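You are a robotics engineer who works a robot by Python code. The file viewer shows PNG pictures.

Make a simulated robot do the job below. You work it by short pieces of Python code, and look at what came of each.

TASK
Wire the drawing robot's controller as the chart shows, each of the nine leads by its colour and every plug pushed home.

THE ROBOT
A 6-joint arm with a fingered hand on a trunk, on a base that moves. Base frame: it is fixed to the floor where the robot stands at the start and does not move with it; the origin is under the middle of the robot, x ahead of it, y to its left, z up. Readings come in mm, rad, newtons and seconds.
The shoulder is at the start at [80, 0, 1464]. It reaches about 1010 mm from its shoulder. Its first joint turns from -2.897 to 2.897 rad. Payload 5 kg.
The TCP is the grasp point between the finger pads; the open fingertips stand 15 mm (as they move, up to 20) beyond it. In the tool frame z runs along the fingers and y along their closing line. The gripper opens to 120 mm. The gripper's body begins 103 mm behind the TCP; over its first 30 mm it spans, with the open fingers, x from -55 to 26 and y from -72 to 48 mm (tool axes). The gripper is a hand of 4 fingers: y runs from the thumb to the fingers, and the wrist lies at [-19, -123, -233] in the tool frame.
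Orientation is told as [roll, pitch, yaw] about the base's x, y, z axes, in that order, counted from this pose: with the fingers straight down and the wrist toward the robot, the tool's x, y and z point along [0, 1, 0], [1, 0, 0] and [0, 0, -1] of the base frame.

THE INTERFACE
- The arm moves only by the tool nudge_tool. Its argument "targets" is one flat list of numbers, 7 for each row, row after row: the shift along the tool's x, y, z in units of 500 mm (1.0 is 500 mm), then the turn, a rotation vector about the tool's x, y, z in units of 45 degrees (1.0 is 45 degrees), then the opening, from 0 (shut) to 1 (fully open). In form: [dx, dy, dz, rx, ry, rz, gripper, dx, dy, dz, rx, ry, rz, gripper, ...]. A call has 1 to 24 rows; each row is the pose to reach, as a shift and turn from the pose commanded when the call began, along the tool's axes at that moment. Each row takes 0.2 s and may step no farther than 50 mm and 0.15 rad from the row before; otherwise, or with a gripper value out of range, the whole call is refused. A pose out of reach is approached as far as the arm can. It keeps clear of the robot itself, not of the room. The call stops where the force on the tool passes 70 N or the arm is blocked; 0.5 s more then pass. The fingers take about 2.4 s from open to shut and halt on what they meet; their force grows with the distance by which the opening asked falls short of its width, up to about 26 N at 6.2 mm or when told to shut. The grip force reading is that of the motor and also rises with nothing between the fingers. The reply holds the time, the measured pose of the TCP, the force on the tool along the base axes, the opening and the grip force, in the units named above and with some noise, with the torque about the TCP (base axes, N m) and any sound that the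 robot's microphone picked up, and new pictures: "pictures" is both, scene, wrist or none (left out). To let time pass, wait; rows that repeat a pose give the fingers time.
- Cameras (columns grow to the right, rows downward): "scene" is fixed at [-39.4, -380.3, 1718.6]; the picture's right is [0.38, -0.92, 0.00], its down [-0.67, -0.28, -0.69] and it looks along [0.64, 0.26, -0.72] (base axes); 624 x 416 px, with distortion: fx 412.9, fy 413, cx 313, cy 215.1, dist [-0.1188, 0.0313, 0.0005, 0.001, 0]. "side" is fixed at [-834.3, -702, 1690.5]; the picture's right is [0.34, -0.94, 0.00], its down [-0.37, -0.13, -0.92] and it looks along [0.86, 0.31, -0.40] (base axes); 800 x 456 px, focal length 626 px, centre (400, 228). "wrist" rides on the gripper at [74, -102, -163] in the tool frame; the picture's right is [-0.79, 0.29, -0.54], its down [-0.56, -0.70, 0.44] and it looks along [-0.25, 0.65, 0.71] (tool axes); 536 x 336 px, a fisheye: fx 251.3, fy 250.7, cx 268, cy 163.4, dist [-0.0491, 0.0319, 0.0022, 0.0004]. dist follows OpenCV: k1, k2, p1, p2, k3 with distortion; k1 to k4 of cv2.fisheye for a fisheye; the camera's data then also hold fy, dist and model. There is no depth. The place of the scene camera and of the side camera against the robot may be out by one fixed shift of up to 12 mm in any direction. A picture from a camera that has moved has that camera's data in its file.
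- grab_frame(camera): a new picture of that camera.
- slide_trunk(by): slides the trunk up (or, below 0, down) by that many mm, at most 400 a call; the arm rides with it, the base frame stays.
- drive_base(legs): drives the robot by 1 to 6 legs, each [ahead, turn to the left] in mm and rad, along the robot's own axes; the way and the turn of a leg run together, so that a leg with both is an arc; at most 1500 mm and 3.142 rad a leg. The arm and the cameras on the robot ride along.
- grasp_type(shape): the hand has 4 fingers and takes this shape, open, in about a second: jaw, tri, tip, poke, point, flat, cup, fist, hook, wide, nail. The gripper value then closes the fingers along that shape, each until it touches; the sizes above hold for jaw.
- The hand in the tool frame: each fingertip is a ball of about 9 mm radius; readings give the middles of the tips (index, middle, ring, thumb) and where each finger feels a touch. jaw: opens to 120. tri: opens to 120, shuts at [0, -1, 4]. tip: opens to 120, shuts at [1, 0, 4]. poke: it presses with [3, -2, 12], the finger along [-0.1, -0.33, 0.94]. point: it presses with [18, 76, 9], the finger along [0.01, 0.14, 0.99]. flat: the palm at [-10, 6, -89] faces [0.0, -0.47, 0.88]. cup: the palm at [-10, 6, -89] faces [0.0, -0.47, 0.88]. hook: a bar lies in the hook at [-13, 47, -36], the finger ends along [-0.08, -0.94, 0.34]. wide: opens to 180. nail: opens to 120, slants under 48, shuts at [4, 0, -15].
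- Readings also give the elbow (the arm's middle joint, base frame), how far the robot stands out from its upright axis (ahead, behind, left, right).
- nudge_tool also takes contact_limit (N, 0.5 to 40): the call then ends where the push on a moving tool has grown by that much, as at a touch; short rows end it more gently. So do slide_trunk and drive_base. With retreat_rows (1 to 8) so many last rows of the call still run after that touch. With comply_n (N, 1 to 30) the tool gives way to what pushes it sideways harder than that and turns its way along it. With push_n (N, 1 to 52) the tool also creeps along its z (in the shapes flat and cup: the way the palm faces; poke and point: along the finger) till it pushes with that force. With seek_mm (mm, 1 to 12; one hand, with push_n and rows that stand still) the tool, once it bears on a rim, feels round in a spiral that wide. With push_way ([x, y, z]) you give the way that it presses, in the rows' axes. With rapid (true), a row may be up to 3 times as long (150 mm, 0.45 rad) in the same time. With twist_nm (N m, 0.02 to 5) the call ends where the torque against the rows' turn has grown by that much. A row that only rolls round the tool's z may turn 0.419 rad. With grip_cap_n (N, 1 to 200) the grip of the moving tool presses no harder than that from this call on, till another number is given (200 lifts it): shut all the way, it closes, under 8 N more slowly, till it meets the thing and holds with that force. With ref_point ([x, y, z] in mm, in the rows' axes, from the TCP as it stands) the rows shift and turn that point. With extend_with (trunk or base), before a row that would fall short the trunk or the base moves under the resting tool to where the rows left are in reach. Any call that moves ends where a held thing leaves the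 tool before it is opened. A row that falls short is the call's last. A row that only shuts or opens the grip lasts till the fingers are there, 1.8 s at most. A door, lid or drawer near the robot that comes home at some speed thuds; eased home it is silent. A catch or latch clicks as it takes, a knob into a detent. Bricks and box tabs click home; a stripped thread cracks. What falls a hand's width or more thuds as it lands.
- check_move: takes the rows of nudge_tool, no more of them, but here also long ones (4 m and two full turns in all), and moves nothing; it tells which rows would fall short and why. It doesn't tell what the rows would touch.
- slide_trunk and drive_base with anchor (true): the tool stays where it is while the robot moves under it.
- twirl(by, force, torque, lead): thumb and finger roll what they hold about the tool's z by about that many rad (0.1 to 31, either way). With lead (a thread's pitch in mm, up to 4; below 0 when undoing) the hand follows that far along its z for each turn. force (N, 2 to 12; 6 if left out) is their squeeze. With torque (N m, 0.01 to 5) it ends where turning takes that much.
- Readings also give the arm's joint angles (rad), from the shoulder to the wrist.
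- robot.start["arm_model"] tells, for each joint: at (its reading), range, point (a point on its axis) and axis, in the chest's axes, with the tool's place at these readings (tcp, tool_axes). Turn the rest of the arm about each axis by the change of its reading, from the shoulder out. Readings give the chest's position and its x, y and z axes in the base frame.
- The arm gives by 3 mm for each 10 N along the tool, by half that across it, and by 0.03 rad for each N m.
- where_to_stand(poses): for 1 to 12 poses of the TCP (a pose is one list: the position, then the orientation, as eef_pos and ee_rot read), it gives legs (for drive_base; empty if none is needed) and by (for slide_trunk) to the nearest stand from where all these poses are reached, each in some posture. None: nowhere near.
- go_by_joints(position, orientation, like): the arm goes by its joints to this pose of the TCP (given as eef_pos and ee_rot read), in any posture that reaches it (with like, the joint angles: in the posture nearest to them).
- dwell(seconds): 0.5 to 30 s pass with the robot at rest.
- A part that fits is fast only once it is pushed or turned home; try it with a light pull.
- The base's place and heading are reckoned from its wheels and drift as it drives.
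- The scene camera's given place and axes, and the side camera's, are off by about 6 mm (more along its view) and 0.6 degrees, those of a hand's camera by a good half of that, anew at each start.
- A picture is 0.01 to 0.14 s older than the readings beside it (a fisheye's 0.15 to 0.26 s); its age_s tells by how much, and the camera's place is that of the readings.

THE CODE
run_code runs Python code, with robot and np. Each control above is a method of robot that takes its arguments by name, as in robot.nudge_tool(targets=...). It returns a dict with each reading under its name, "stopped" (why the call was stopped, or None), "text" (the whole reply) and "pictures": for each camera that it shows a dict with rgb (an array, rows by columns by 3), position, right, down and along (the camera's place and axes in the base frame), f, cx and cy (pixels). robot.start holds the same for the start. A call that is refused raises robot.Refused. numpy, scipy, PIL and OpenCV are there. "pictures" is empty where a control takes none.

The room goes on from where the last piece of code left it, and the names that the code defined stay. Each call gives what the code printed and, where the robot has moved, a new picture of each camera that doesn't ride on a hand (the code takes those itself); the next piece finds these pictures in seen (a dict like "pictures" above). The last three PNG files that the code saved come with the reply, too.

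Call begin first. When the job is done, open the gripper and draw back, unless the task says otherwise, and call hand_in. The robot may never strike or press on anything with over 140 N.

Request:
begin()

```text
The code runs in /workdir/runs/start0.
time_s: 0.0
eef_pos: [609.5, 372.2, 1238.4]
ee_rot: [0.001, 0.001, -0.001]
contact_force: [1.4, -0.6, -0.5]
torque: [0.01, -0.01, 0.01]
finger_gap: 119.6
gripper_force: 0.0
shape: jaw
fingertips: [[7.5, 67.6, 4.3], [-14.4, 69.4, 5.4], [-36.0, 69.2, 0.1], [0.5, -68.2, 2.2]]
joint angles: [-0.714, 0.803, 0.0, 1.756, -0.449, -2.0, 0.408]
elbow: [323.5, 207.9, 1208.5]
trunk travel left (down, up): [-743.0, 97.0]
robot x, y, heading: [1.6, 0.2, 0.002]
stands out: [702.0, 296.0, 464.0, 338.0]
chest position: [0.2, 0.0, 1464.1]
chest axes: [[1.0, 0.0, -0.0001], [0.0, 1.0, -0.0001], [0.0001, 0.0001, 1.0]]
at 0 s; pictures: scene, side
```

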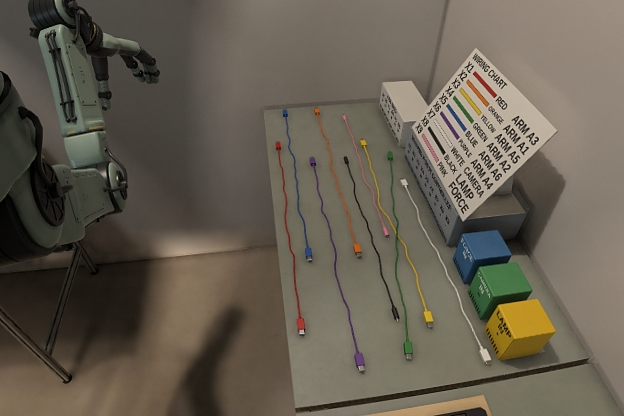

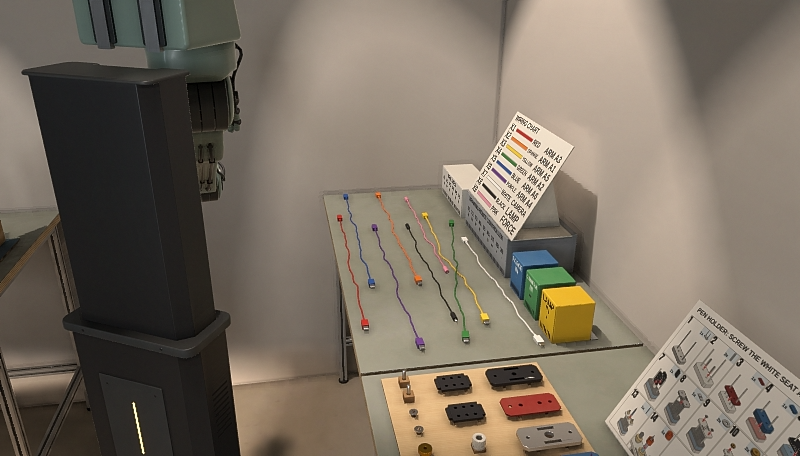

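```python
import cv2, json
from PIL import Image
print(robot.start.keys())
for k,v in robot.start.items():
    if k not in('pictures',): print(k, v)
for c,p in robot.start['pictures'].items():
    print(c,{k:v for k,v in p.items() if k!='rgb'})
def save(img,name,scale=1,crop=None):
    if crop is not None:
        x0,y0,x1,y1=crop; img=img[y0:y1,x0:x1]
    if scale!=1: img=cv2.resize(img,None,fx=scale,fy=scale,interpolation=cv2.INTER_CUBIC)
    Image.fromarray(img).save(name)
save(robot.start['pictures']['scene']['rgb'],'a.png',3,(250,30,624,416))
save(robot.start['pictures']['side']['rgb'],'b.png',3,(310,100,660,380))
w=robot.grab_frame(camera='wrist')
print(w.keys())
p=w['pictures']['wrist']
print({k:v for k,v in p.items() if k!='rgb'})
save(p['rgb'],'c.png',2)
```

```text
dict_keys(['stopped', 'text', 'time_s', 'eef_pos', 'ee_rot', 'contact_force', 'torque', 'finger_gap', 'gripper_force', 'shape', 'fingertips', 'joint angles', 'elbow', 'trunk travel left (down, up)', 'robot x, y, heading', 'stands out', 'chest position', 'chest axes', 'pictures', 'arm_model'])
stopped None
text time_s: 0.0
eef_pos: [609.5, 372.2, 1238.4]
ee_rot: [0.001, 0.001, -0.001]
contact_force: [1.4, -0.6, -0.5]
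torque: [0.01, -0.01, 0.01]
finger_gap: 119.6
gripper_force: 0.0
shape: jaw
fingertips: [[7.5, 67.6, 4.3], [-14.4, 69.4, 5.4], [-36.0, 69.2, 0.1], [0.5, -68.2, 2.2]]
joint angles: [-0.714, 0.803, 0.0, 1.756, -0.449, -2.0, 0.408]
elbow: [323.5, 207.9, 1208.5]
trunk travel left (down, up): [-743.0, 97.0]
robot x, y, heading: [1.6, 0.2, 0.002]
stands out: [702.0, 296.0, 464.0, 338.0]
chest position: [0.2, 0.0, 1464.1]
chest axes: [[1.0, 0.0, -0.0001], [0.0, 1.0, -0.0001], [0.0001, 0.0001, 1.0]]
time_s 0.0
eef_pos [609.5, 372.2, 1238.4]
ee_rot [0.001, 0.001, -0.001]
contact_force [1.4, -0.6, -0.5]
torque [0.01, -0.01, 0.01]
finger_gap 119.6
gripper_force 0.0
shape jaw
fingertips [[7.5, 67.6, 4.3], [-14.4, 69.4, 5.4], [-36.0, 69.2, 0.1], [0.5, -68.2, 2.2]]
joint angles [-0.714, 0.803, 0.0, 1.756, -0.449, -2.0, 0.408]
elbow [323.5, 207.9, 1208.5]
trunk travel left (down, up) [-743.0, 97.0]
robot x, y, heading [1.6, 0.2, 0.002]
stands out [702.0, 296.0, 464.0, 338.0]
chest position [0.2, 0.0, 1464.1]
chest axes [[1.0, 0.0, -0.0001], [0.0, 1.0, -0.0001], [0.0001, 0.0001, 1.0]]
arm_model {'at': [-0.71454, 0.80198, 0.0, 1.75667, -0.44838, -2.00032, 0.40788], 'range': [[-2.86234, 2.86234], [-1.15192, 2.16421], [0.0, 0.0], [0.03491, 2.56563], [-2.86234, 2.86234], [-2.00713, 2.00713], [-3.00197, 3.00197]], 'point': [[79.8, -0.2, 105.1], [79.9, -0.2, 0.1], [146.2, 57.3, -84.8], [321.3, 209.2, -255.1], [390.9, 269.6, -185.6], [487.0, 352.9, 7.4], [529.1, 353.0, -48.5]], 'axis': [[0.0001, 0.0001, -1.0], [0.6553, -0.7554, 0.0], [0.0, 0.0, 0.0], [0.6553, -0.7554, 0.0], [0.4157, 0.3606, 0.835], [0.317, -0.9179, 0.2386], [0.6019, 0.0003, -0.7986]], 'slides': [False, False, False, False, False, False, False], 'tcp': [609.9, 372.5, -225.6], 'tool_axes': [[-0.0002, 1.0, 0.0002], [1.0, 0.0002,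 0.0001], [0.0001, 0.0002, -1.0]]}
scene {'position': array([ -39.4, -380.3, 1718.6]), 'right': array([ 0.3819, -0.9242,  0.    ]), 'down': array([-0.6675, -0.2758, -0.6916]), 'along': array([ 0.6392,  0.2641, -0.7223]), 'f': 412.9, 'cx': 313.0, 'cy': 215.1, 'fy': 413.0, 'dist': array([-0.1188,  0.0313,  0.0005,  0.001 ,  0.    ]), 'model': 'radial', 'age_s': 0.052}
wrist {'position': array([ 508.9,  445.6, 1400.6]), 'right': array([ 0.2894, -0.789 ,  0.5419]), 'down': array([-0.7   , -0.5606, -0.4425]), 'along': array([ 0.6529, -0.2513, -0.7145]), 'f': 251.3, 'cx': 268.0, 'cy': 163.4, 'fy': 250.7, 'dist': array([-0.0491,  0.0319,  0.0022,  0.0004]), 'model': 'fisheye', 'age_s': 0.244}
side {'position': array([-834.3, -702. , 1690.5]), 'right': array([ 0.3361, -0.9418,  0.    ]), 'down': array([-0.3745, -0.1336, -0.9176]), 'along': array([ 0.8642,  0.3084, -0.3976]), 'f': 626.4, 'cx': 400.0, 'cy': 228.0, 'age_s': 0.049}
dict_keys(['stopped', 'text', 'taken', 'pictures'])
{'position': array([ 508.9,  445.6, 1400.6]), 'right': array([ 0.2894, -0.789 ,  0.5419]), 'down': array([-0.7   , -0.5606, -0.4425]), 'along': array([ 0.6529, -0.2513, -0.7145]), 'f': 251.3, 'cx': 268.0, 'cy': 163.4, 'fy': 250.7, 'dist': array([-0.0491,  0.0319,  0.0022,  0.0004]), 'model': 'fisheye', 'age_s': 0.244}
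at 0 s; pictures: a.png, b.png, c.png
```

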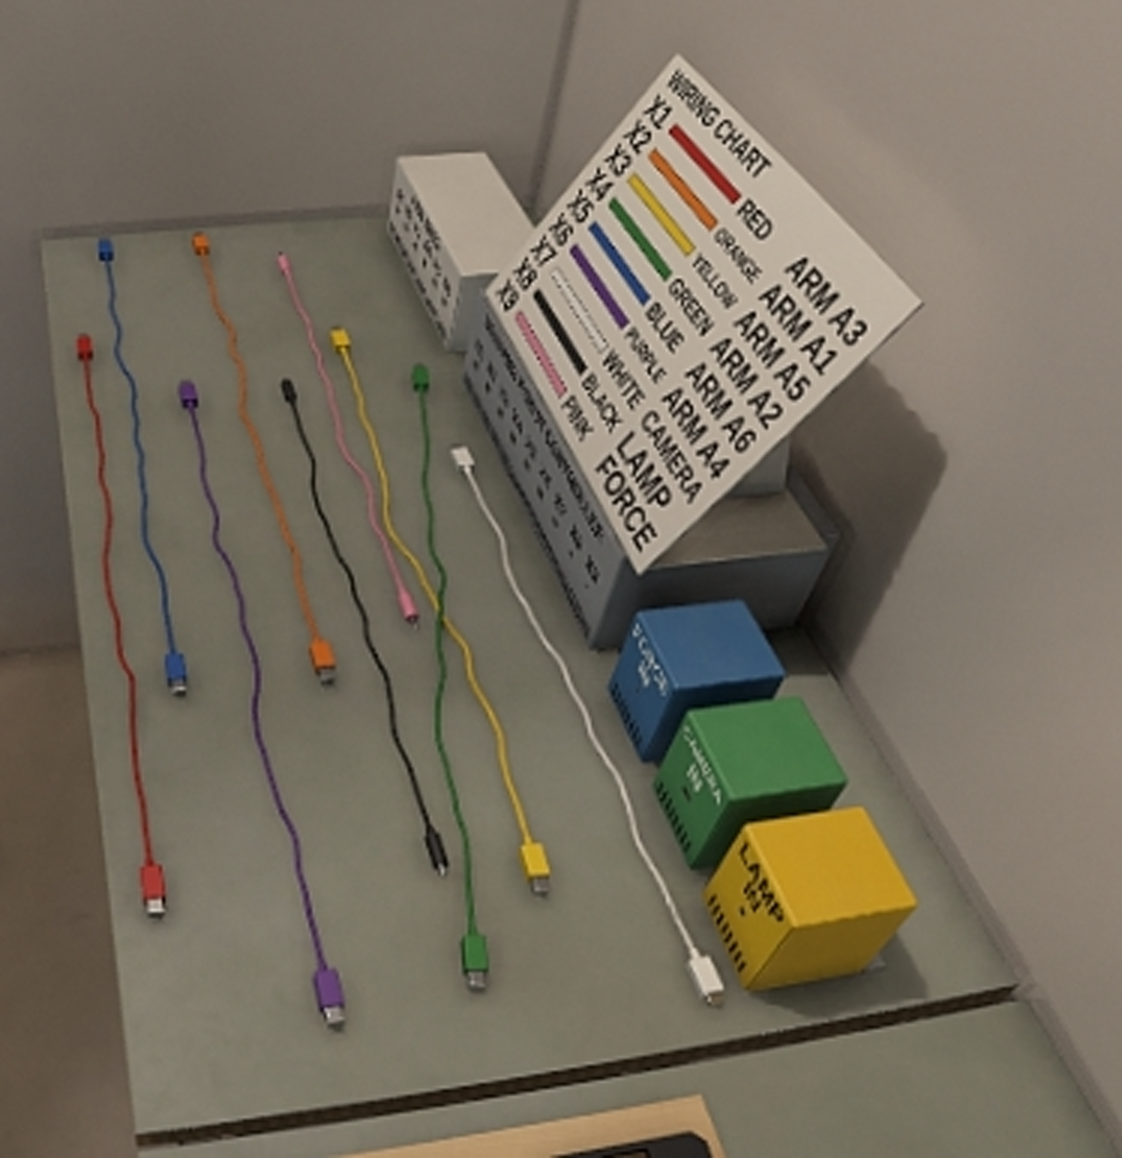

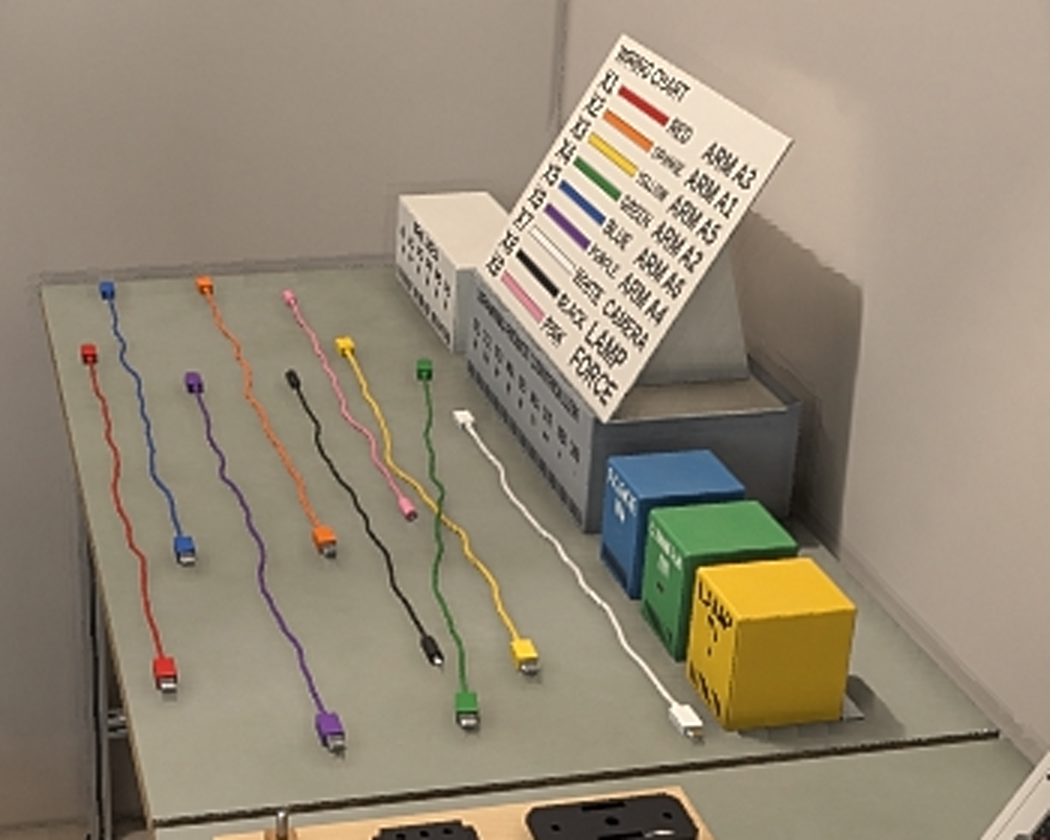

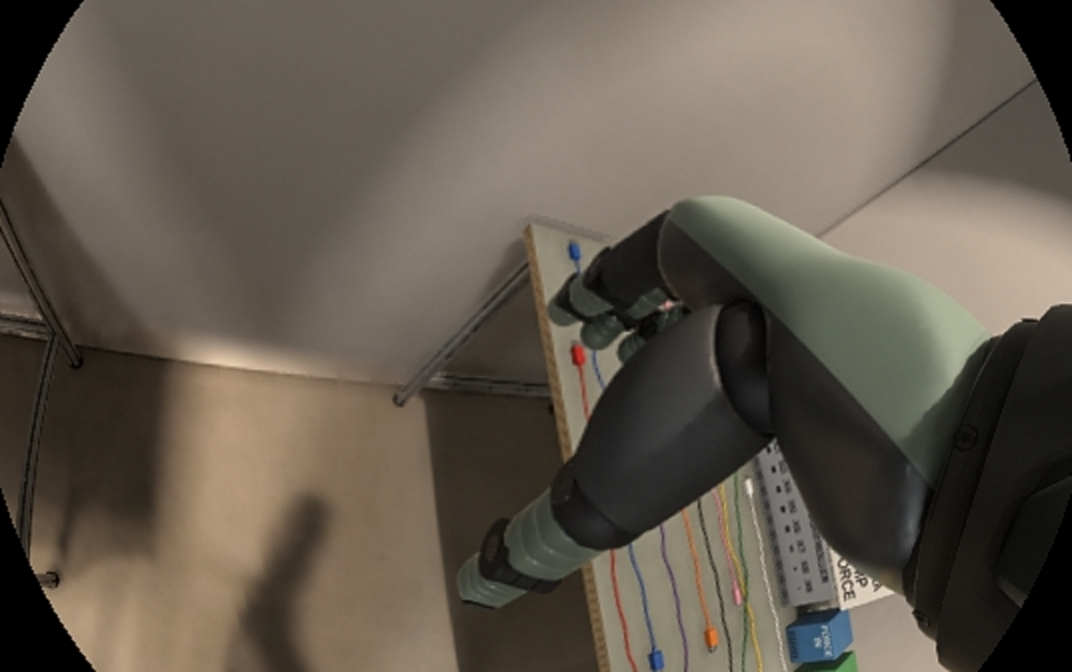

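```python
from scipy.spatial.transform import Rotation as Rot
def ray(p,u,v):
    fx=p['f']; fy=p.get('fy',fx)
    K=np.array([[fx,0,p['cx']],[0,fy,p['cy']],[0,0,1.]])
    pt=np.array([[[u,v]]],float)
    m=p.get('model')
    if m=='fisheye':
        xd=(u-p['cx'])/fx; yd=(v-p['cy'])/fy
        td=np.hypot(xd,yd); k=p['dist']; t=td
        for i in range(30):
            t2=t*t
            f=t*(1+k[0]*t2+k[1]*t2**2+k[2]*t2**3+k[3]*t2**4)-td
            df=1+3*k[0]*t2+5*k[1]*t2**2+7*k[2]*t2**3+9*k[3]*t2**4
            t-=f/df
        s=np.sin(t)/max(td,1e-9)
        d=np.array([xd*s,yd*s,np.cos(t)])
    elif m=='radial':
        x,y=cv2.undistortPointsIter(pt,K,np.array(p['dist']),None,None,(3,50,1e-9))[0,0]; d=np.array([x,y,1.])
    else:
        d=np.array([(u-p['cx'])/fx,(v-p['cy'])/fy,1.])
    D=d[0]*np.array(p['right'])+d[1]*np.array(p['down'])+d[2]*np.array(p['along'])
    return np.array(p['position'],float),D/np.linalg.norm(D)
def proj(p,X):
    X=np.asarray(X,float); sh=X.shape[:-1]; X=X.reshape(-1,3)-p['position']
    x=X@p['right']; y=X@p['down']; z=X@p['along']
    fx=p['f']; fy=p.get('fy',fx); m=p.get('model')
    if m=='fisheye':
        r=np.hypot(x,y)+1e-12; t=np.arctan2(r,z); k=p['dist']; t2=t*t
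        td=t*(1+k[0]*t2+k[1]*t2**2+k[2]*t2**3+k[3]*t2**4)
        a=x/r*td; b=y/r*td
    elif m=='radial':
        a0=x/z;b0=y/z; k1,k2,p1,p2,k3=p['dist']; r2=a0*a0+b0*b0; g=1+k1*r2+k2*r2*r2+k3*r2**3
        a=a0*g+2*p1*a0*b0+p2*(r2+2*a0*a0); b=b0*g+p1*(r2+2*b0*b0)+2*p2*a0*b0
    else: a=x/z;b=y/z
    return np.stack([a*fx+p['cx'],b*fy+p['cy']],-1).reshape(sh+(2,))
def tri(rays):
    A=np.zeros((3,3));b=np.zeros(3)
    for o,d in rays:
        M=np.eye(3)-np.outer(d,d);A+=M;b+=M@o
    X=np.linalg.solve(A,b)
    return X,[round(float(np.linalg.norm(np.cross(X-o,d))),1) for o,d in rays]
def onplane(p,u,v,z,ax=2):
    o,d=ray(p,u,v); return o+d*(z-o[ax])/d[ax]
np.set_printoptions(precision=2,suppress=True,linewidth=160)
S0=robot.start['pictures']['scene']; D0=robot.start['pictures']['side']
def sc(x,y): return ray(S0,250+(x+.5)/3-.5,30+(y+.5)/3-.5)
def sd(x,y): return ray(D0,310+(x+.5)/3-.5,100+(y+.5)/3-.5)
pts={'redL':((85,348),(89,354)),'redR':((153,883),(165,670)),'blueL':((106,250),(108,290)),'blueR':((176,668),(184,547)),
'purL':((188,394),(194,382)),'purR':((329,990),(330,727)),'orL':((201,243),(205,286)),'orR':((322,655),(324,538)),
'pinkL':((283,263),(290,298)),'pinkR':((408,605),(407,507)),'blkL':((289,391),(293,379)),'blkR':((435,848),(430,647)),
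'yelL':((340,338),(345,347)),'yelR':((535,860),(525,654)),'grL':((421,377),(424,370)),'grR':((474,954),(466,705)),'whL':((461,457),(462,419)),'whR':((705,974),(685,719)),
'tabFL':((43,238),(41,285)),'tabFR':((137,1137),(156,822)),'tabBR':((1018,988),(998,732)),
'armTL':((397,158),(399,196)),'armTR':((463,277),(457,268)),'lampTR':((792,928),(729,613)),'lampTL':((741,826),(698,567)),'lampBR':((745,990),(727,730)),'lampBack':((915,904),(855,607)),
'ctrlBR':((591,648),(586,530)),'chartTL':((677,54),(624,35)),'chartTR':((923,303),(793,140)),'chartBR':((640,574),(606,421)),'chartBL':((486,294),(478,270)),'forceTR':((677,688),(640,499)),'forceTL':((637,611),(608,457))}
for k,(a,b) in pts.items(): print(k,*tri([sc(*a),sd(*b)]))
```

```text
redL [976.42 167.97 863.89] [1.4, 1.4]
redR [ 388.13 -172.77  858.26] [0.1, 0.1]
blueL [1168.34  231.02  866.85] [2.2, 2.2]
blueR [ 590.89 -107.02  858.17] [0.5, 0.5]
purL [948.35  27.75 860.36] [2.3, 2.3]
purR [ 357.25 -326.05  856.46] [0.0, 0.0]
orL [1241.39  130.61  858.84] [2.9, 2.9]
orR [ 657.44 -221.7   854.61] [0.9, 0.9]
pinkL [1243.77   18.73  855.56] [4.1, 4.1]
pinkR [ 745.81 -277.46  854.16] [1.1, 1.1]
blkL [999.79 -71.65 857.3 ] [2.0, 2.0]
blkR [ 503.79 -367.14  853.61] [0.4, 0.4]
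yelL [1126.81  -92.11  849.71] [2.6, 2.6]
yelR [ 524.68 -444.52  850.59] [0.3, 0.3]
grL [1092.16 -198.83  849.24] [1.9, 1.9]
grR [ 425.36 -418.34  855.15] [0.3, 0.3]
whL [ 975.87 -273.47  848.79] [1.7, 1.7]
whR [ 476.28 -586.48  847.85] [0.6, 0.6]
tabFL [1173.45  325.05  859.9 ] [1.0, 1.0]
tabFR [ 209.9  -238.74  846.98] [0.8, 0.8]
tabBR [ 555.14 -824.11  839.88] [1.4, 1.4]
armTL [1374.3   -82.02  959.53] [4.6, 4.6]
armTR [1144.28 -219.25  957.71] [2.6, 2.6]
lampTR [ 467.16 -612.74  956.08] [1.5, 1.5]
lampTL [ 547.02 -575.93  946.24] [1.9, 1.9]
lampBR [ 476.76 -619.    844.08] [0.3, 0.3]
lampBack [ 526.73 -701.69  945.14] [0.5, 0.5]
ctrlBR [ 763.67 -448.78  849.9 ] [2.1, 2.1]
chartTL [1201.16 -379.53 1224.73] [4.3, 4.3]
chartTR [ 832.54 -594.33 1228.59] [2.0, 2.0]
chartBR [ 743.77 -463.34  975.16] [1.4, 1.4]
chartBL [1095.25 -254.14  975.84] [3.7, 3.7]
forceTR [ 659.79 -512.15  944.29] [0.1, 0.1]
forceTL [ 729.56 -470.11  946.27] [1.1, 1.1]
at 0 s; pictures: none, as the robot has not moved
```

```python
import time
TH=np.radians(-59.7)
def Rz(a): return Rot.from_rotvec([0,0,a]).as_matrix()
RT=Rz(TH)
def toT(X): return np.asarray(X)@RT
for k,(a,b) in pts.items(): print(k,toT(tri([sc(*a),sd(*b)])[0]))
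for n,uv in dict(leg1=(68,380),leg2=(96,273),wall1=(100,262),wall2=(270,246)).items(): print(n,toT(onplane(S0,*uv,0)))
for n,uv in dict(wall=(250,383),wall2=(335,374),leg=(343,382)).items(): print(n,toT(onplane(D0,*uv,0)))
save(S0['rgb'],'a.png',2); save(D0['rgb'],'b.png',2)
```

```text
redL [347.61 927.78 863.89]
redR [344.99 247.95 858.26]
blueL [ 390.   1125.3   866.85]
blueR [390.52 456.18 858.17]
purL [454.51 832.8  860.36]
purR [461.75 143.94 856.46]
orL [ 513.55 1137.7   858.84]
orR [523.11 455.78 854.61]
pinkL [ 611.35 1083.32  855.56]
pinkR [615.84 503.94 854.16]
blkL [566.28 827.07 857.3 ]
blkR [571.16 249.74 853.61]
yelL [648.03 926.41 849.71]
yelR [648.51 228.73 850.59]
grL [722.69 842.65 849.24]
grR [575.8  156.19 855.15]
whL [728.47 704.59 848.79]
whR [746.66 115.32 847.85]
tabFL [ 311.39 1177.15  859.9 ]
tabFR [312.03  60.78 846.98]
tabBR [991.61  63.52 839.88]
armTL [ 764.19 1145.18  959.53]
armTR [766.62 877.35 957.71]
lampTR [764.73  94.2  956.08]
lampTL [773.24 181.72 946.24]
lampBR [774.98  99.33 844.08]
lampBack [871.59 100.75 945.14]
ctrlBR [772.77 432.93 849.9 ]
chartTL [ 933.7   845.59 1224.73]
chartTR [ 933.18  418.96 1228.59]
chartBR [775.3  408.41 975.16]
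chartBL [772.   817.42 975.84]
forceTR [775.07 311.27 944.29]
forceTL [773.97 392.72 946.27]
leg1 [-660.64  566.      0.  ]
leg2 [-652.48 1143.81    0.  ]
wall1 [-646.06 1215.99    0.  ]
wall2 [ 272.24 1207.66    0.  ]
wall [ -41.6  1224.08    0.  ]
wall2 [ 325.11 1219.76    0.  ]
leg [ 353.97 1156.67    0.  ]
at 0 s; pictures: a.png, b.png
```

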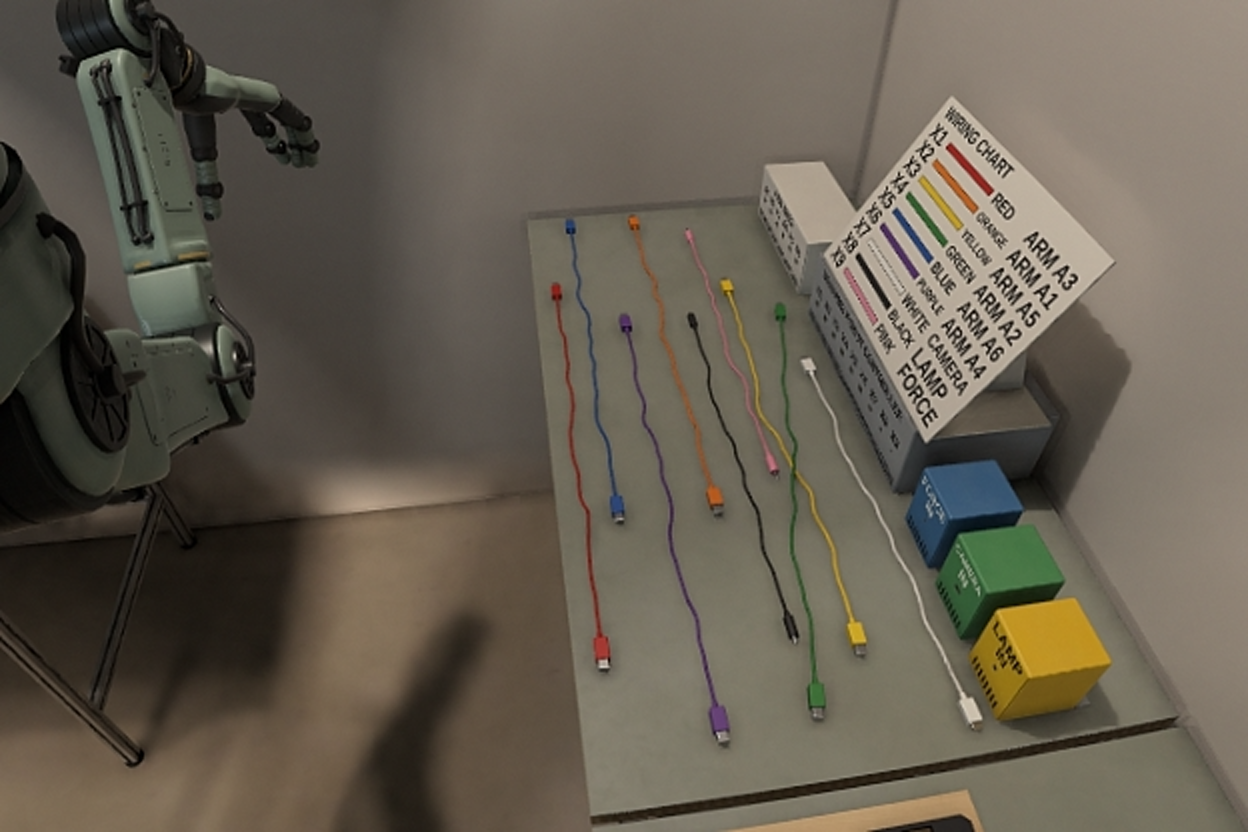

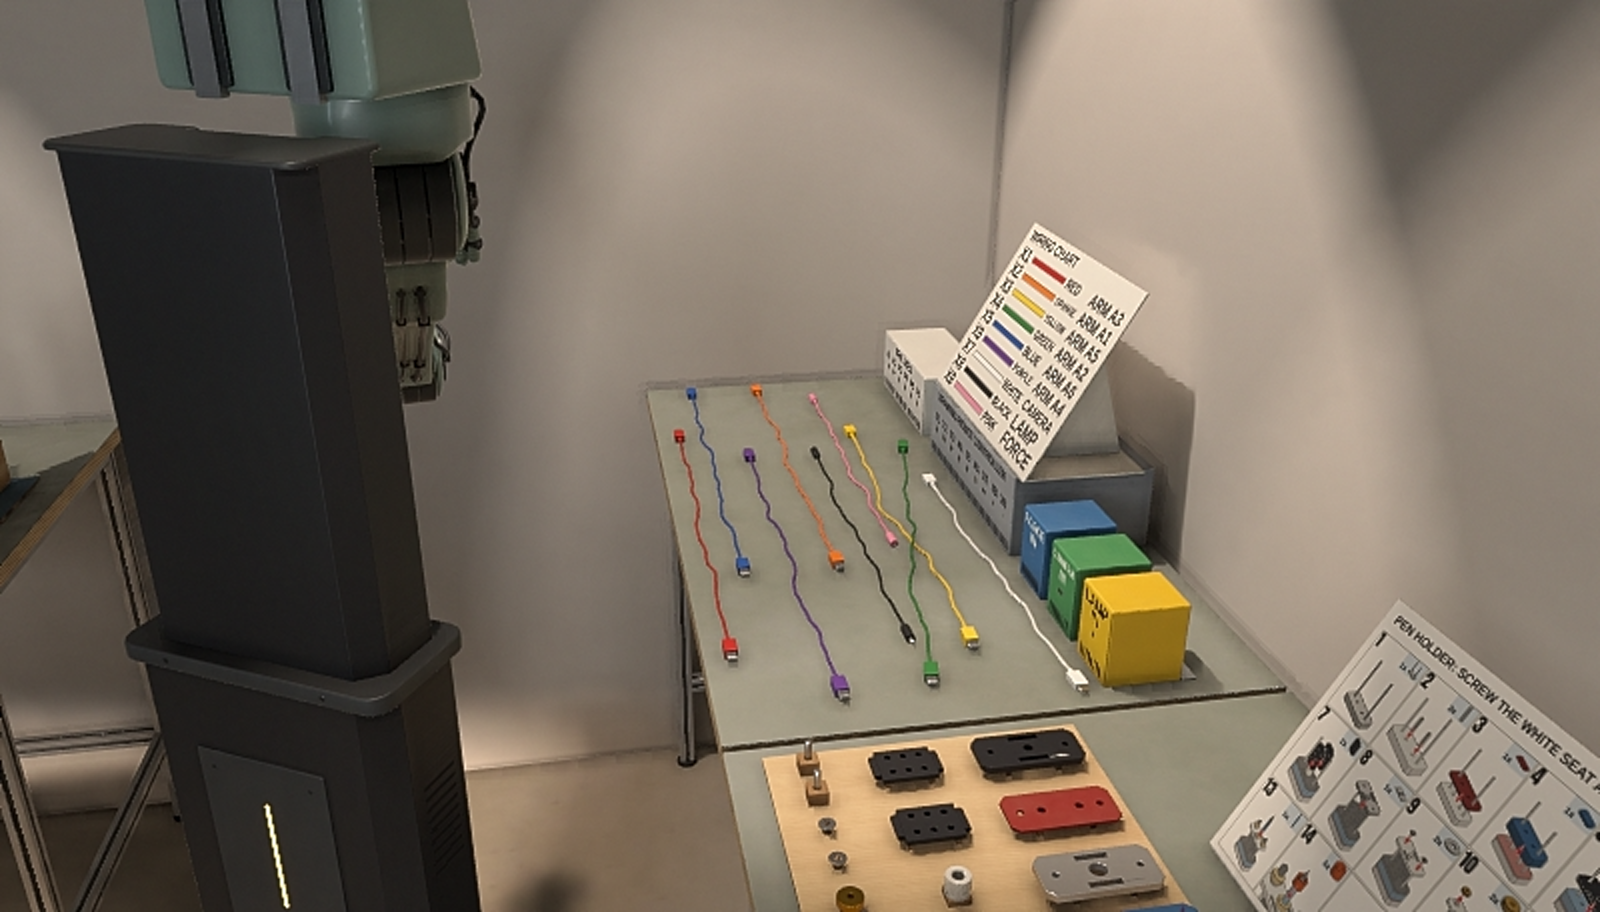

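```python
R0=np.array([[0,1,0],[1,0,0],[0,0,-1.]]).T   # columns: tool x,y,z
def rpy2R(r): return Rot.from_euler('xyz',r).as_matrix()@R0
def R2rpy(R): return Rot.from_matrix(R@R0.T).as_euler('xyz')
AM=robot.start['arm_model']
Jat=np.array(AM['at']);Jp=np.array(AM['point']);Ja=np.array(AM['axis']);Jr=np.array(AM['range'])
JI=[0,1,3,4,5,6]
def rodr(a,t):
    K=np.array([[0,-a[2],a[1]],[a[2],0,-a[0]],[-a[1],a[0],0]]);return np.eye(3)+np.sin(t)*K+(1-np.cos(t))*K@K
def fk(q,full=False):
    R=np.eye(3);t=np.zeros(3);P=[];A=[]
    for i in JI:
        a=Ja[i]/np.linalg.norm(Ja[i]);P.append(R@Jp[i]+t);A.append(R@a)
        Ri=rodr(a,q[i]-Jat[i]); t=R@(Jp[i]-Ri@Jp[i])+t; R=R@Ri
    p=R@np.array(AM['tcp'])+t; Rt=R@np.array(AM['tool_axes']).T
    return (p,Rt,np.array(P),np.array(A)) if full else (p,Rt)
def ik(p,R,q0,it=60):
    q=np.array(q0,float)
    for k in range(it):
        pc,Rc,P,A=fk(q,True)
        e=np.r_[p-pc,300*Rot.from_matrix(R@Rc.T).as_rotvec()]
        if np.linalg.norm(e)<0.05: break
        J=np.vstack([np.cross(A,pc-P).T,300*A.T])
        dq=np.linalg.solve(J.T@J+100*np.eye(6),J.T@e); m=np.abs(dq).max()
        if m>0.4: dq*=0.4/m
        q[JI]+=dq; q=np.clip(q,Jr[:,0],Jr[:,1])
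    return q,np.linalg.norm(e)
st=dict(robot.start)
def upd(r):
    global st
    if 'eef_pos' in r: st=r
    return r
def pose(): return np.array(st['eef_pos'],float),rpy2R(st['ee_rot'])
def brief(r=None):
    r=r or st
    print('t',r['time_s'],'pos',r['eef_pos'],'rot',r['ee_rot'],'F',r['contact_force'],'gap',r['finger_gap'],'gf',r['gripper_force'],'stop',r['stopped'])
def wpic(): return robot.grab_frame(camera='wrist')['pictures']['wrist']
r=upd(robot.grasp_type(shape='nail')); print(r['text'])
ims=[wpic()['rgb']]
for g in (0.4,0.25,0.14,0.0):
    r=upd(robot.nudge_tool(targets=[0,0,0,0,0,0,g]*3,pictures='none')); robot.dwell(seconds=0.5)
    print(g,r['finger_gap'],r['fingertips'],r['gripper_force'])
    ims.append(wpic()['rgb'])
print(r['text'])
save(np.vstack([np.hstack(ims[:2]),np.hstack(ims[3:5])]),'a.png',1.3)
save(robot.grab_frame(camera='scene')['pictures']['scene']['rgb'],'b.png',6,(60,10,180,120))
```

```text
time_s: 0.9
eef_pos: [609.4, 372.2, 1238.5]
ee_rot: [0.001, 0.001, -0.001]
contact_force: [-0.8, 0.3, 0.0]
torque: [-0.02, 0.01, 0.01]
finger_gap: 116.1
gripper_force: 0.0
shape: nail
fingertips: [[0.5, 63.3, 5.4], [-12.1, -4.8, -50.6], [-32.8, -9.2, -63.1], [-0.9, -70.1, 2.3]]
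joint angles: [-0.716, 0.803, 0.0, 1.758, -0.449, -2.0, 0.408]
elbow: [323.5, 207.9, 1208.5]
trunk travel left (down, up): [-743.0, 97.0]
robot x, y, heading: [1.6, 0.2, 0.002]
stands out: [686.0, 296.0, 464.0, 338.0]
chest position: [0.1, 0.0, 1464.1]
chest axes: [[1.0, 0.0, 0.0], [0.0, 1.0, -0.0001], [0.0, 0.0001, 1.0]]
0.4 48.0 [[3.0, 33.1, -15.2], [-11.8, -4.1, -55.7], [-32.0, -7.9, -65.7], [3.5, -34.7, -16.7]] 0.1
0.25 30.8 [[4.4, 23.8, -14.9], [-12.8, -4.7, -54.9], [-32.9, -9.9, -64.9], [3.6, -24.7, -17.7]] 0.1
0.14 17.0 [[5.4, 18.3, -14.7], [-12.8, -4.7, -54.9], [-32.9, -8.7, -65.8], [3.0, -19.3, -17.1]] 0.1
0.0 0.0 [[5.8, 3.6, -16.3], [-10.6, -4.8, -60.0], [-33.1, -8.2, -70.7], [3.4, -8.0, -16.8]] 25.8
time_s: 9.4
eef_pos: [609.5, 372.2, 1238.5]
ee_rot: [0.001, 0.001, -0.001]
contact_force: [-0.8, 0.2, -0.5]
mean force: [0.02, 0.07, -0.05]
torque: [0.02, 0.01, -0.02]
finger_gap: 0.0
gripper_force: 25.8
shape: nail
fingertips: [[5.8, 3.6, -16.3], [-10.6, -4.8, -60.0], [-33.1, -8.2, -70.7], [3.4, -8.0, -16.8]]
joint angles: [-0.714, 0.803, 0.0, 1.756, -0.449, -2.0, 0.408]
elbow: [323.5, 207.9, 1208.5]
joints allow a turn about the tool's z of: [0.0, -1.571]
trunk travel left (down, up): [-743.0, 97.0]
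robot x, y, heading: [1.6, 0.2, 0.002]
stands out: [669.0, 296.0, 464.0, 338.0]
chest position: [0.2, 0.0, 1464.1]
chest axes: [[1.0, 0.0, -0.0001], [0.0, 1.0, -0.0001], [0.0001, 0.0001, 1.0]]
at 10 s; pictures: scene, side, a.png, b.png
```

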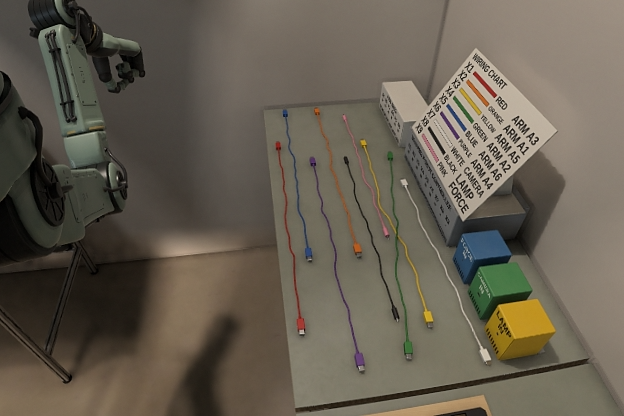

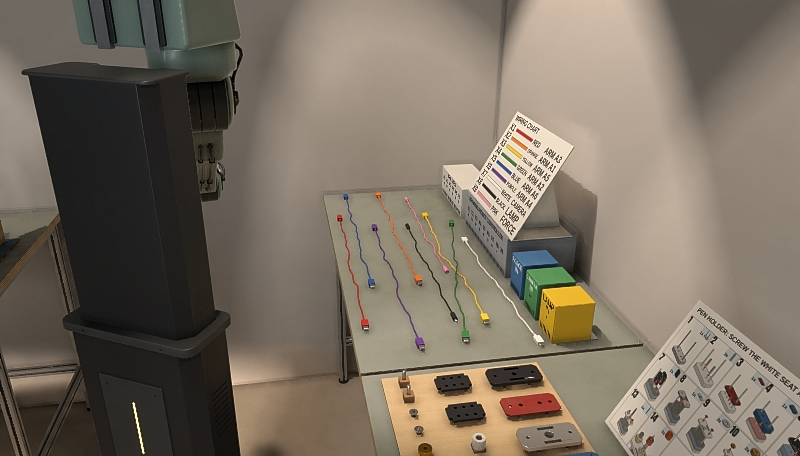

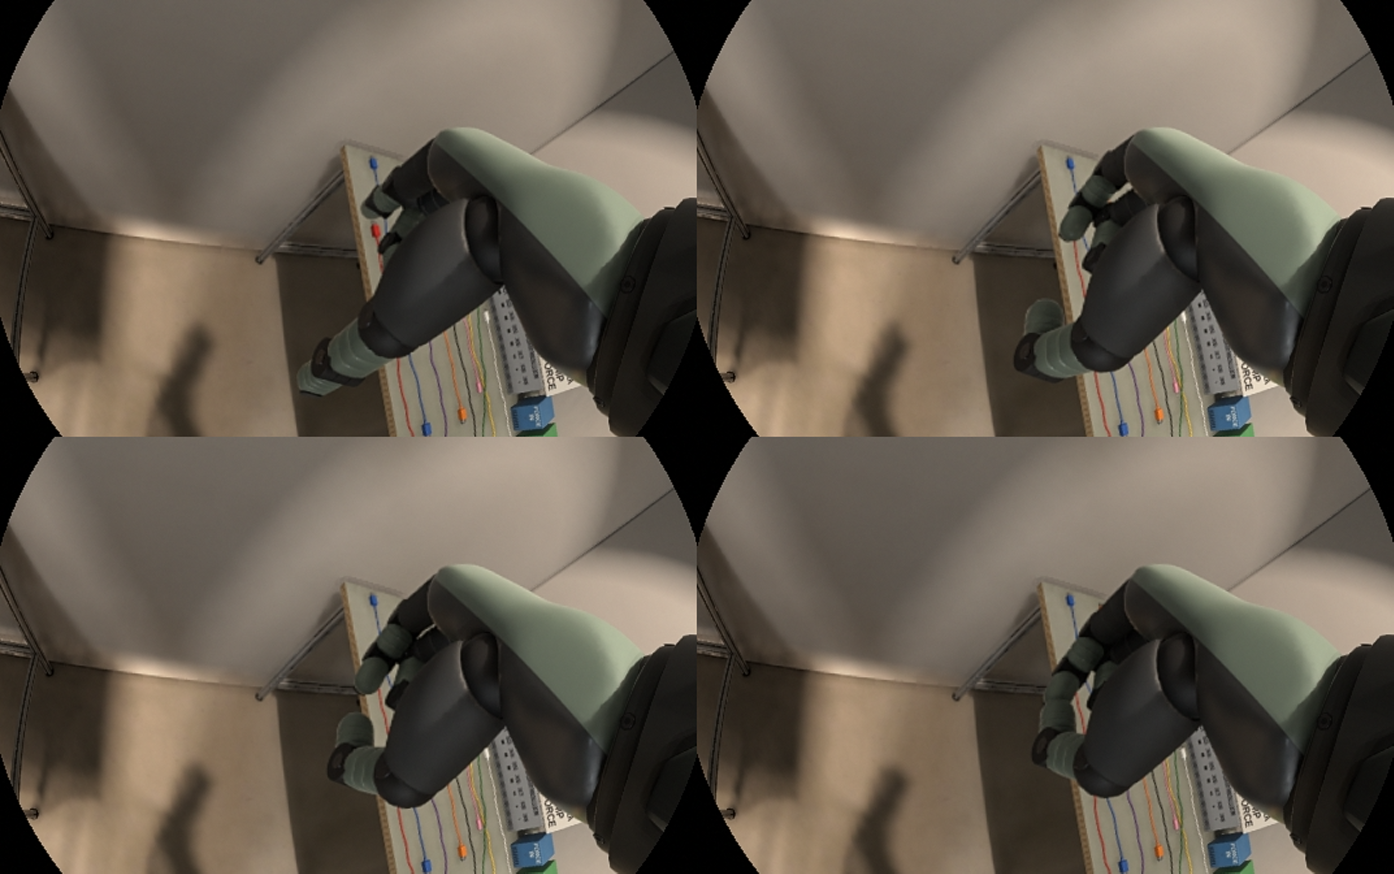

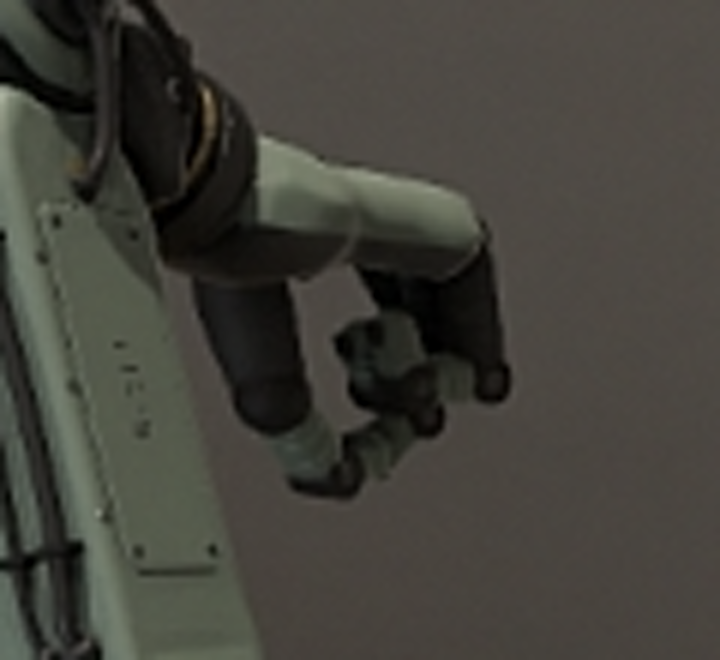

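```python
grip=0.25
def rows_to(p1,R1,g=None,step=30.,astep=0.10,p0=None,Rs=None,n=None):
    if p0 is None: p0,Rs=pose()
    g=grip if g is None else g
    d=Rs.T@(np.asarray(p1)-p0); rv=Rot.from_matrix(Rs.T@R1).as_rotvec()
    if n is None: n=max(1,int(np.ceil(max(np.linalg.norm(d)/step,np.linalg.norm(rv)/astep))))
    return [list(d*k/n/500)+list(rv*k/n/(np.pi/4))+[g] for k in range(1,n+1)]
def nudge(rows,**kw):
    kw.setdefault('pictures','none')
    return upd(robot.nudge_tool(targets=[float(x) for r in rows for x in r],**kw))
def move(p1,R1=None,g=None,step=30.,astep=0.10,**kw):
    global grip
    if R1 is None: R1=pose()[1]
    if g is not None: grip=g
    for it in range(20):
        rows=rows_to(p1,R1,None,step,astep)
        r=nudge(rows[:24],**kw)
        if r['stopped'] or len(rows)<=24: break
    if r['stopped']: print('STOP',r['stopped'])
    return r
def chest():
    return np.array(st['chest position'],float),np.array(st['chest axes'],float).T
def ikw(p,R,q0=None):
    c,C=chest(); return ik(C.T@(p-c),C.T@R,st['joint angles'] if q0 is None else q0)
def Rtool(yaw,tilt=0,roll=0):
    # table frame. yaw: 0 => tool x=+Y; -90 => tool x=+X. tilt: lean toward tool -x (deg); roll: about tool x
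    R=Rz(np.radians(yaw))@R0
    return R@Rot.from_rotvec([0,np.radians(tilt),0]).as_matrix()@Rot.from_rotvec([np.radians(roll),0,0]).as_matrix()
print(Rtool(-90,20))
r=nudge([[0,0,0,0,0,0,grip]]*2)
p=RT@np.array([330,300,1150.]); R=RT@Rtool(0)
print(ikw(p,R))
rows=rows_to(p,R,n=8)
print(robot.check_move(targets=[float(x) for r in rows for x in r])['text'])
```

```text
[[ 0.94  0.    0.34]
 [ 0.   -1.    0.  ]
 [ 0.34  0.   -0.94]]
(array([ 0.12,  0.22,  0.  ,  2.57, -0.68, -2.01,  0.32]), np.float64(98.40678463424727))
would fall short: row 1, 2, 3, 4, 5, 6, 7, 8 (row 1: joint 5 at its end (1 is at the shoulder); short by 58.0 mm and 0.122 rad; no clear posture reaches the last pose from here; it does with the base -300.0 mm ahead and 0.0 to the left; it does with the tool turned by [-0.506, 0.14, 0.0] rad about the base axes; with extend_with the robot looks for a place from which the rows are in reach)
fingertips at the last pose, as now bent (base frame): [[441.0, -153.0, 1165.0], [415.0, -135.0, 1206.0], [394.0, -142.0, 1216.0], [416.0, -111.0, 1167.0]]
at 11 s; pictures: scene, side
```

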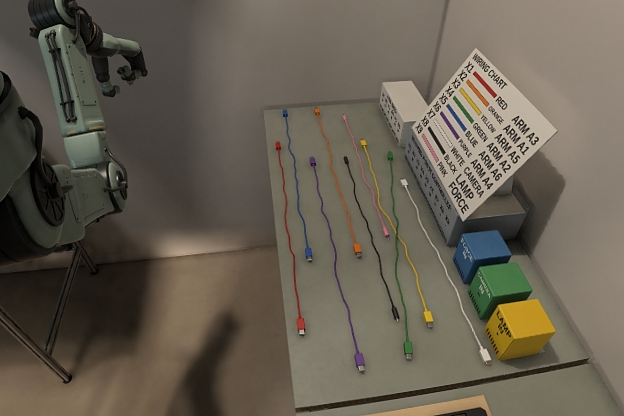

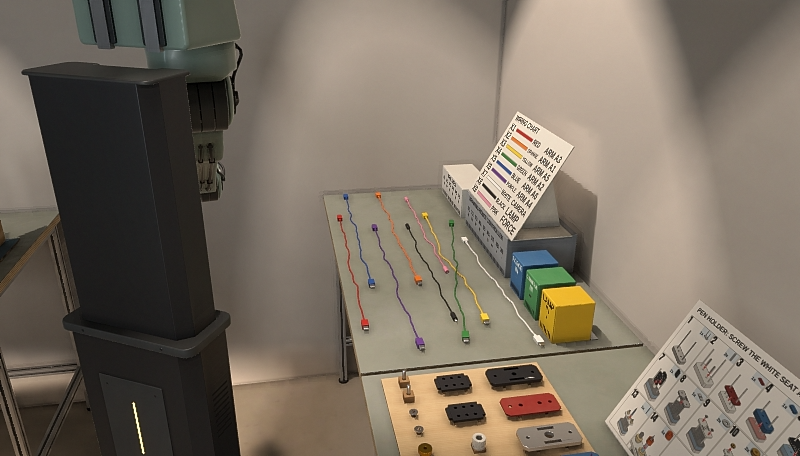

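```python
def margin(q): return float(np.min(np.minimum(q-Jr[:,0],Jr[:,1]-q)[JI]))
def pathchk(p1,R1,n=10,p0=None,Rs=None,q0=None,verbose=False):
    if p0 is None: p0,Rs=pose()
    q=np.array(st['joint angles'] if q0 is None else q0,float); c,C=chest()
    rv=Rot.from_matrix(Rs.T@R1).as_rotvec(); worst=0;mm=9;dqm=0
    for k in range(1,n+1):
        qn,e=ikw(p0+(p1-p0)*k/n,Rs@Rot.from_rotvec(rv*k/n).as_matrix(),q)
        dqm=max(dqm,np.abs(qn-q).max()); q=qn; worst=max(worst,e); mm=min(mm,margin(q))
        if verbose:
            P=fk(q,True)[2]; print(q,round(e,1),toT(C@P[2]+c),toT(C@P[4]+c))
    return q,round(worst,1),round(mm,2),round(dqm,2)
r=upd(robot.slide_trunk(by=80)); brief()
p0,Rc=pose()
pA=p0+np.array([0,0,-200.]); print(pathchk(pA,Rc))
p=RT@np.array([520,230,1020.]); R=RT@Rtool(0)
print(pathchk(p,R,p0=pA,Rs=Rc,verbose=True))
```

```text
t 12.7 pos [610.5, 372.6, 1317.5] rot [0.001, 0.001, -0.001] F [1.3, 0.0, 0.0] gap 30.6 gf 0.2 stop None
(array([-0.71,  0.5 ,  0.  ,  1.63, -0.4 , -1.6 ,  0.59]), np.float64(0.0), 0.04, np.float64(0.04))
[-0.65  0.38  0.    1.79 -0.42 -1.66  0.6 ] 0.0 [  18.12  256.1  1180.27] [ -17.07  556.06 1340.9 ]
[-0.56  0.27  0.    1.93 -0.44 -1.69  0.6 ] 0.0 [  35.03  216.78 1162.16] [  25.11  514.04 1331.12]
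[-0.46  0.17  0.    2.04 -0.44 -1.7   0.6 ] 0.0 [  47.44  178.1  1149.54] [  68.01  473.16 1321.37]
[-0.33  0.09  0.    2.12 -0.43 -1.69  0.59] 0.0 [  54.14  142.17 1141.63] [ 111.73  433.38 1311.61]
[-0.18  0.01  0.    2.17 -0.4  -1.66  0.56] 0.0 [  54.98  112.2  1137.46] [ 156.44  394.5  1301.84]
[-0.01 -0.03  0.    2.19 -0.37 -1.61  0.52] 0.0 [  52.11   91.79 1135.78] [ 202.18  356.47 1292.08]
[ 0.17 -0.06  0.    2.18 -0.32 -1.56  0.47] 0.0 [  50.35   82.69 1135.35] [ 249.06  319.18 1282.32]
[ 0.35 -0.05  0.    2.14 -0.28 -1.51  0.41] 0.0 [  55.38   83.03 1135.52] [ 297.14  282.5  1272.55]
[ 0.52 -0.01  0.    2.07 -0.25 -1.46  0.37] 0.0 [  70.76   87.98 1136.58] [ 346.48  246.31 1262.78]
[ 0.67  0.05  0.    1.97 -0.22 -1.41  0.34] 0.0 [  96.7    92.55 1139.61] [ 397.11  210.47 1253.01]
(array([ 0.67,  0.05,  0.  ,  1.97, -0.22, -1.41,  0.34]), np.float64(0.0), 0.3, np.float64(0.42))
at 13 s; pictures: scene, side
```

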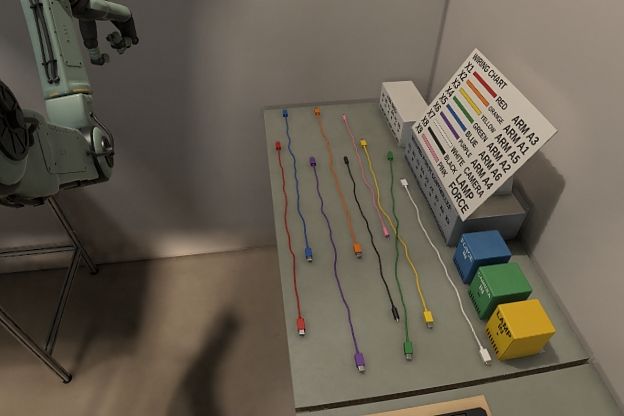

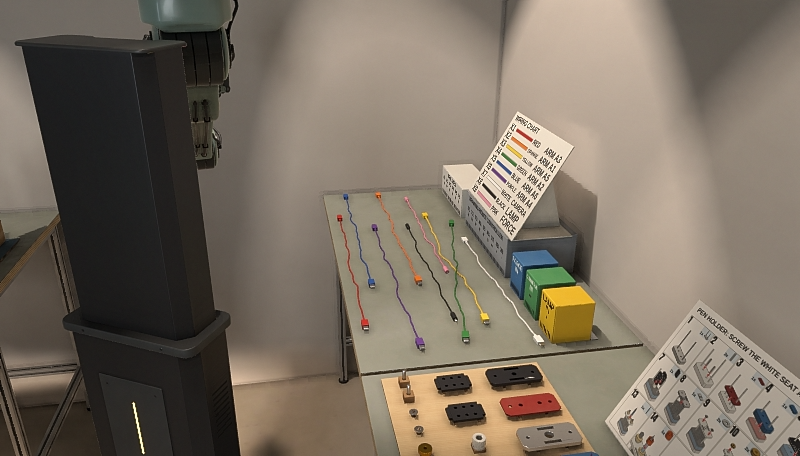

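```python
move(pA,Rc); move(p,R); brief(); print(st['joint angles'])
robot.dwell(seconds=0.5)
W=[wpic()]
save(W[-1]['rgb'],'a.png',2)
```

```text
t 20.5 pos [461.5, -332.7, 1018.6] rot [-0.002, 0.005, -1.052] F [0.4, 0.5, 0.1] gap 30.6 gf 0.0 stop None
[0.663, 0.056, 0.0, 1.967, -0.23, -1.424, 0.351]
at 21 s; pictures: scene, side, a.png
```

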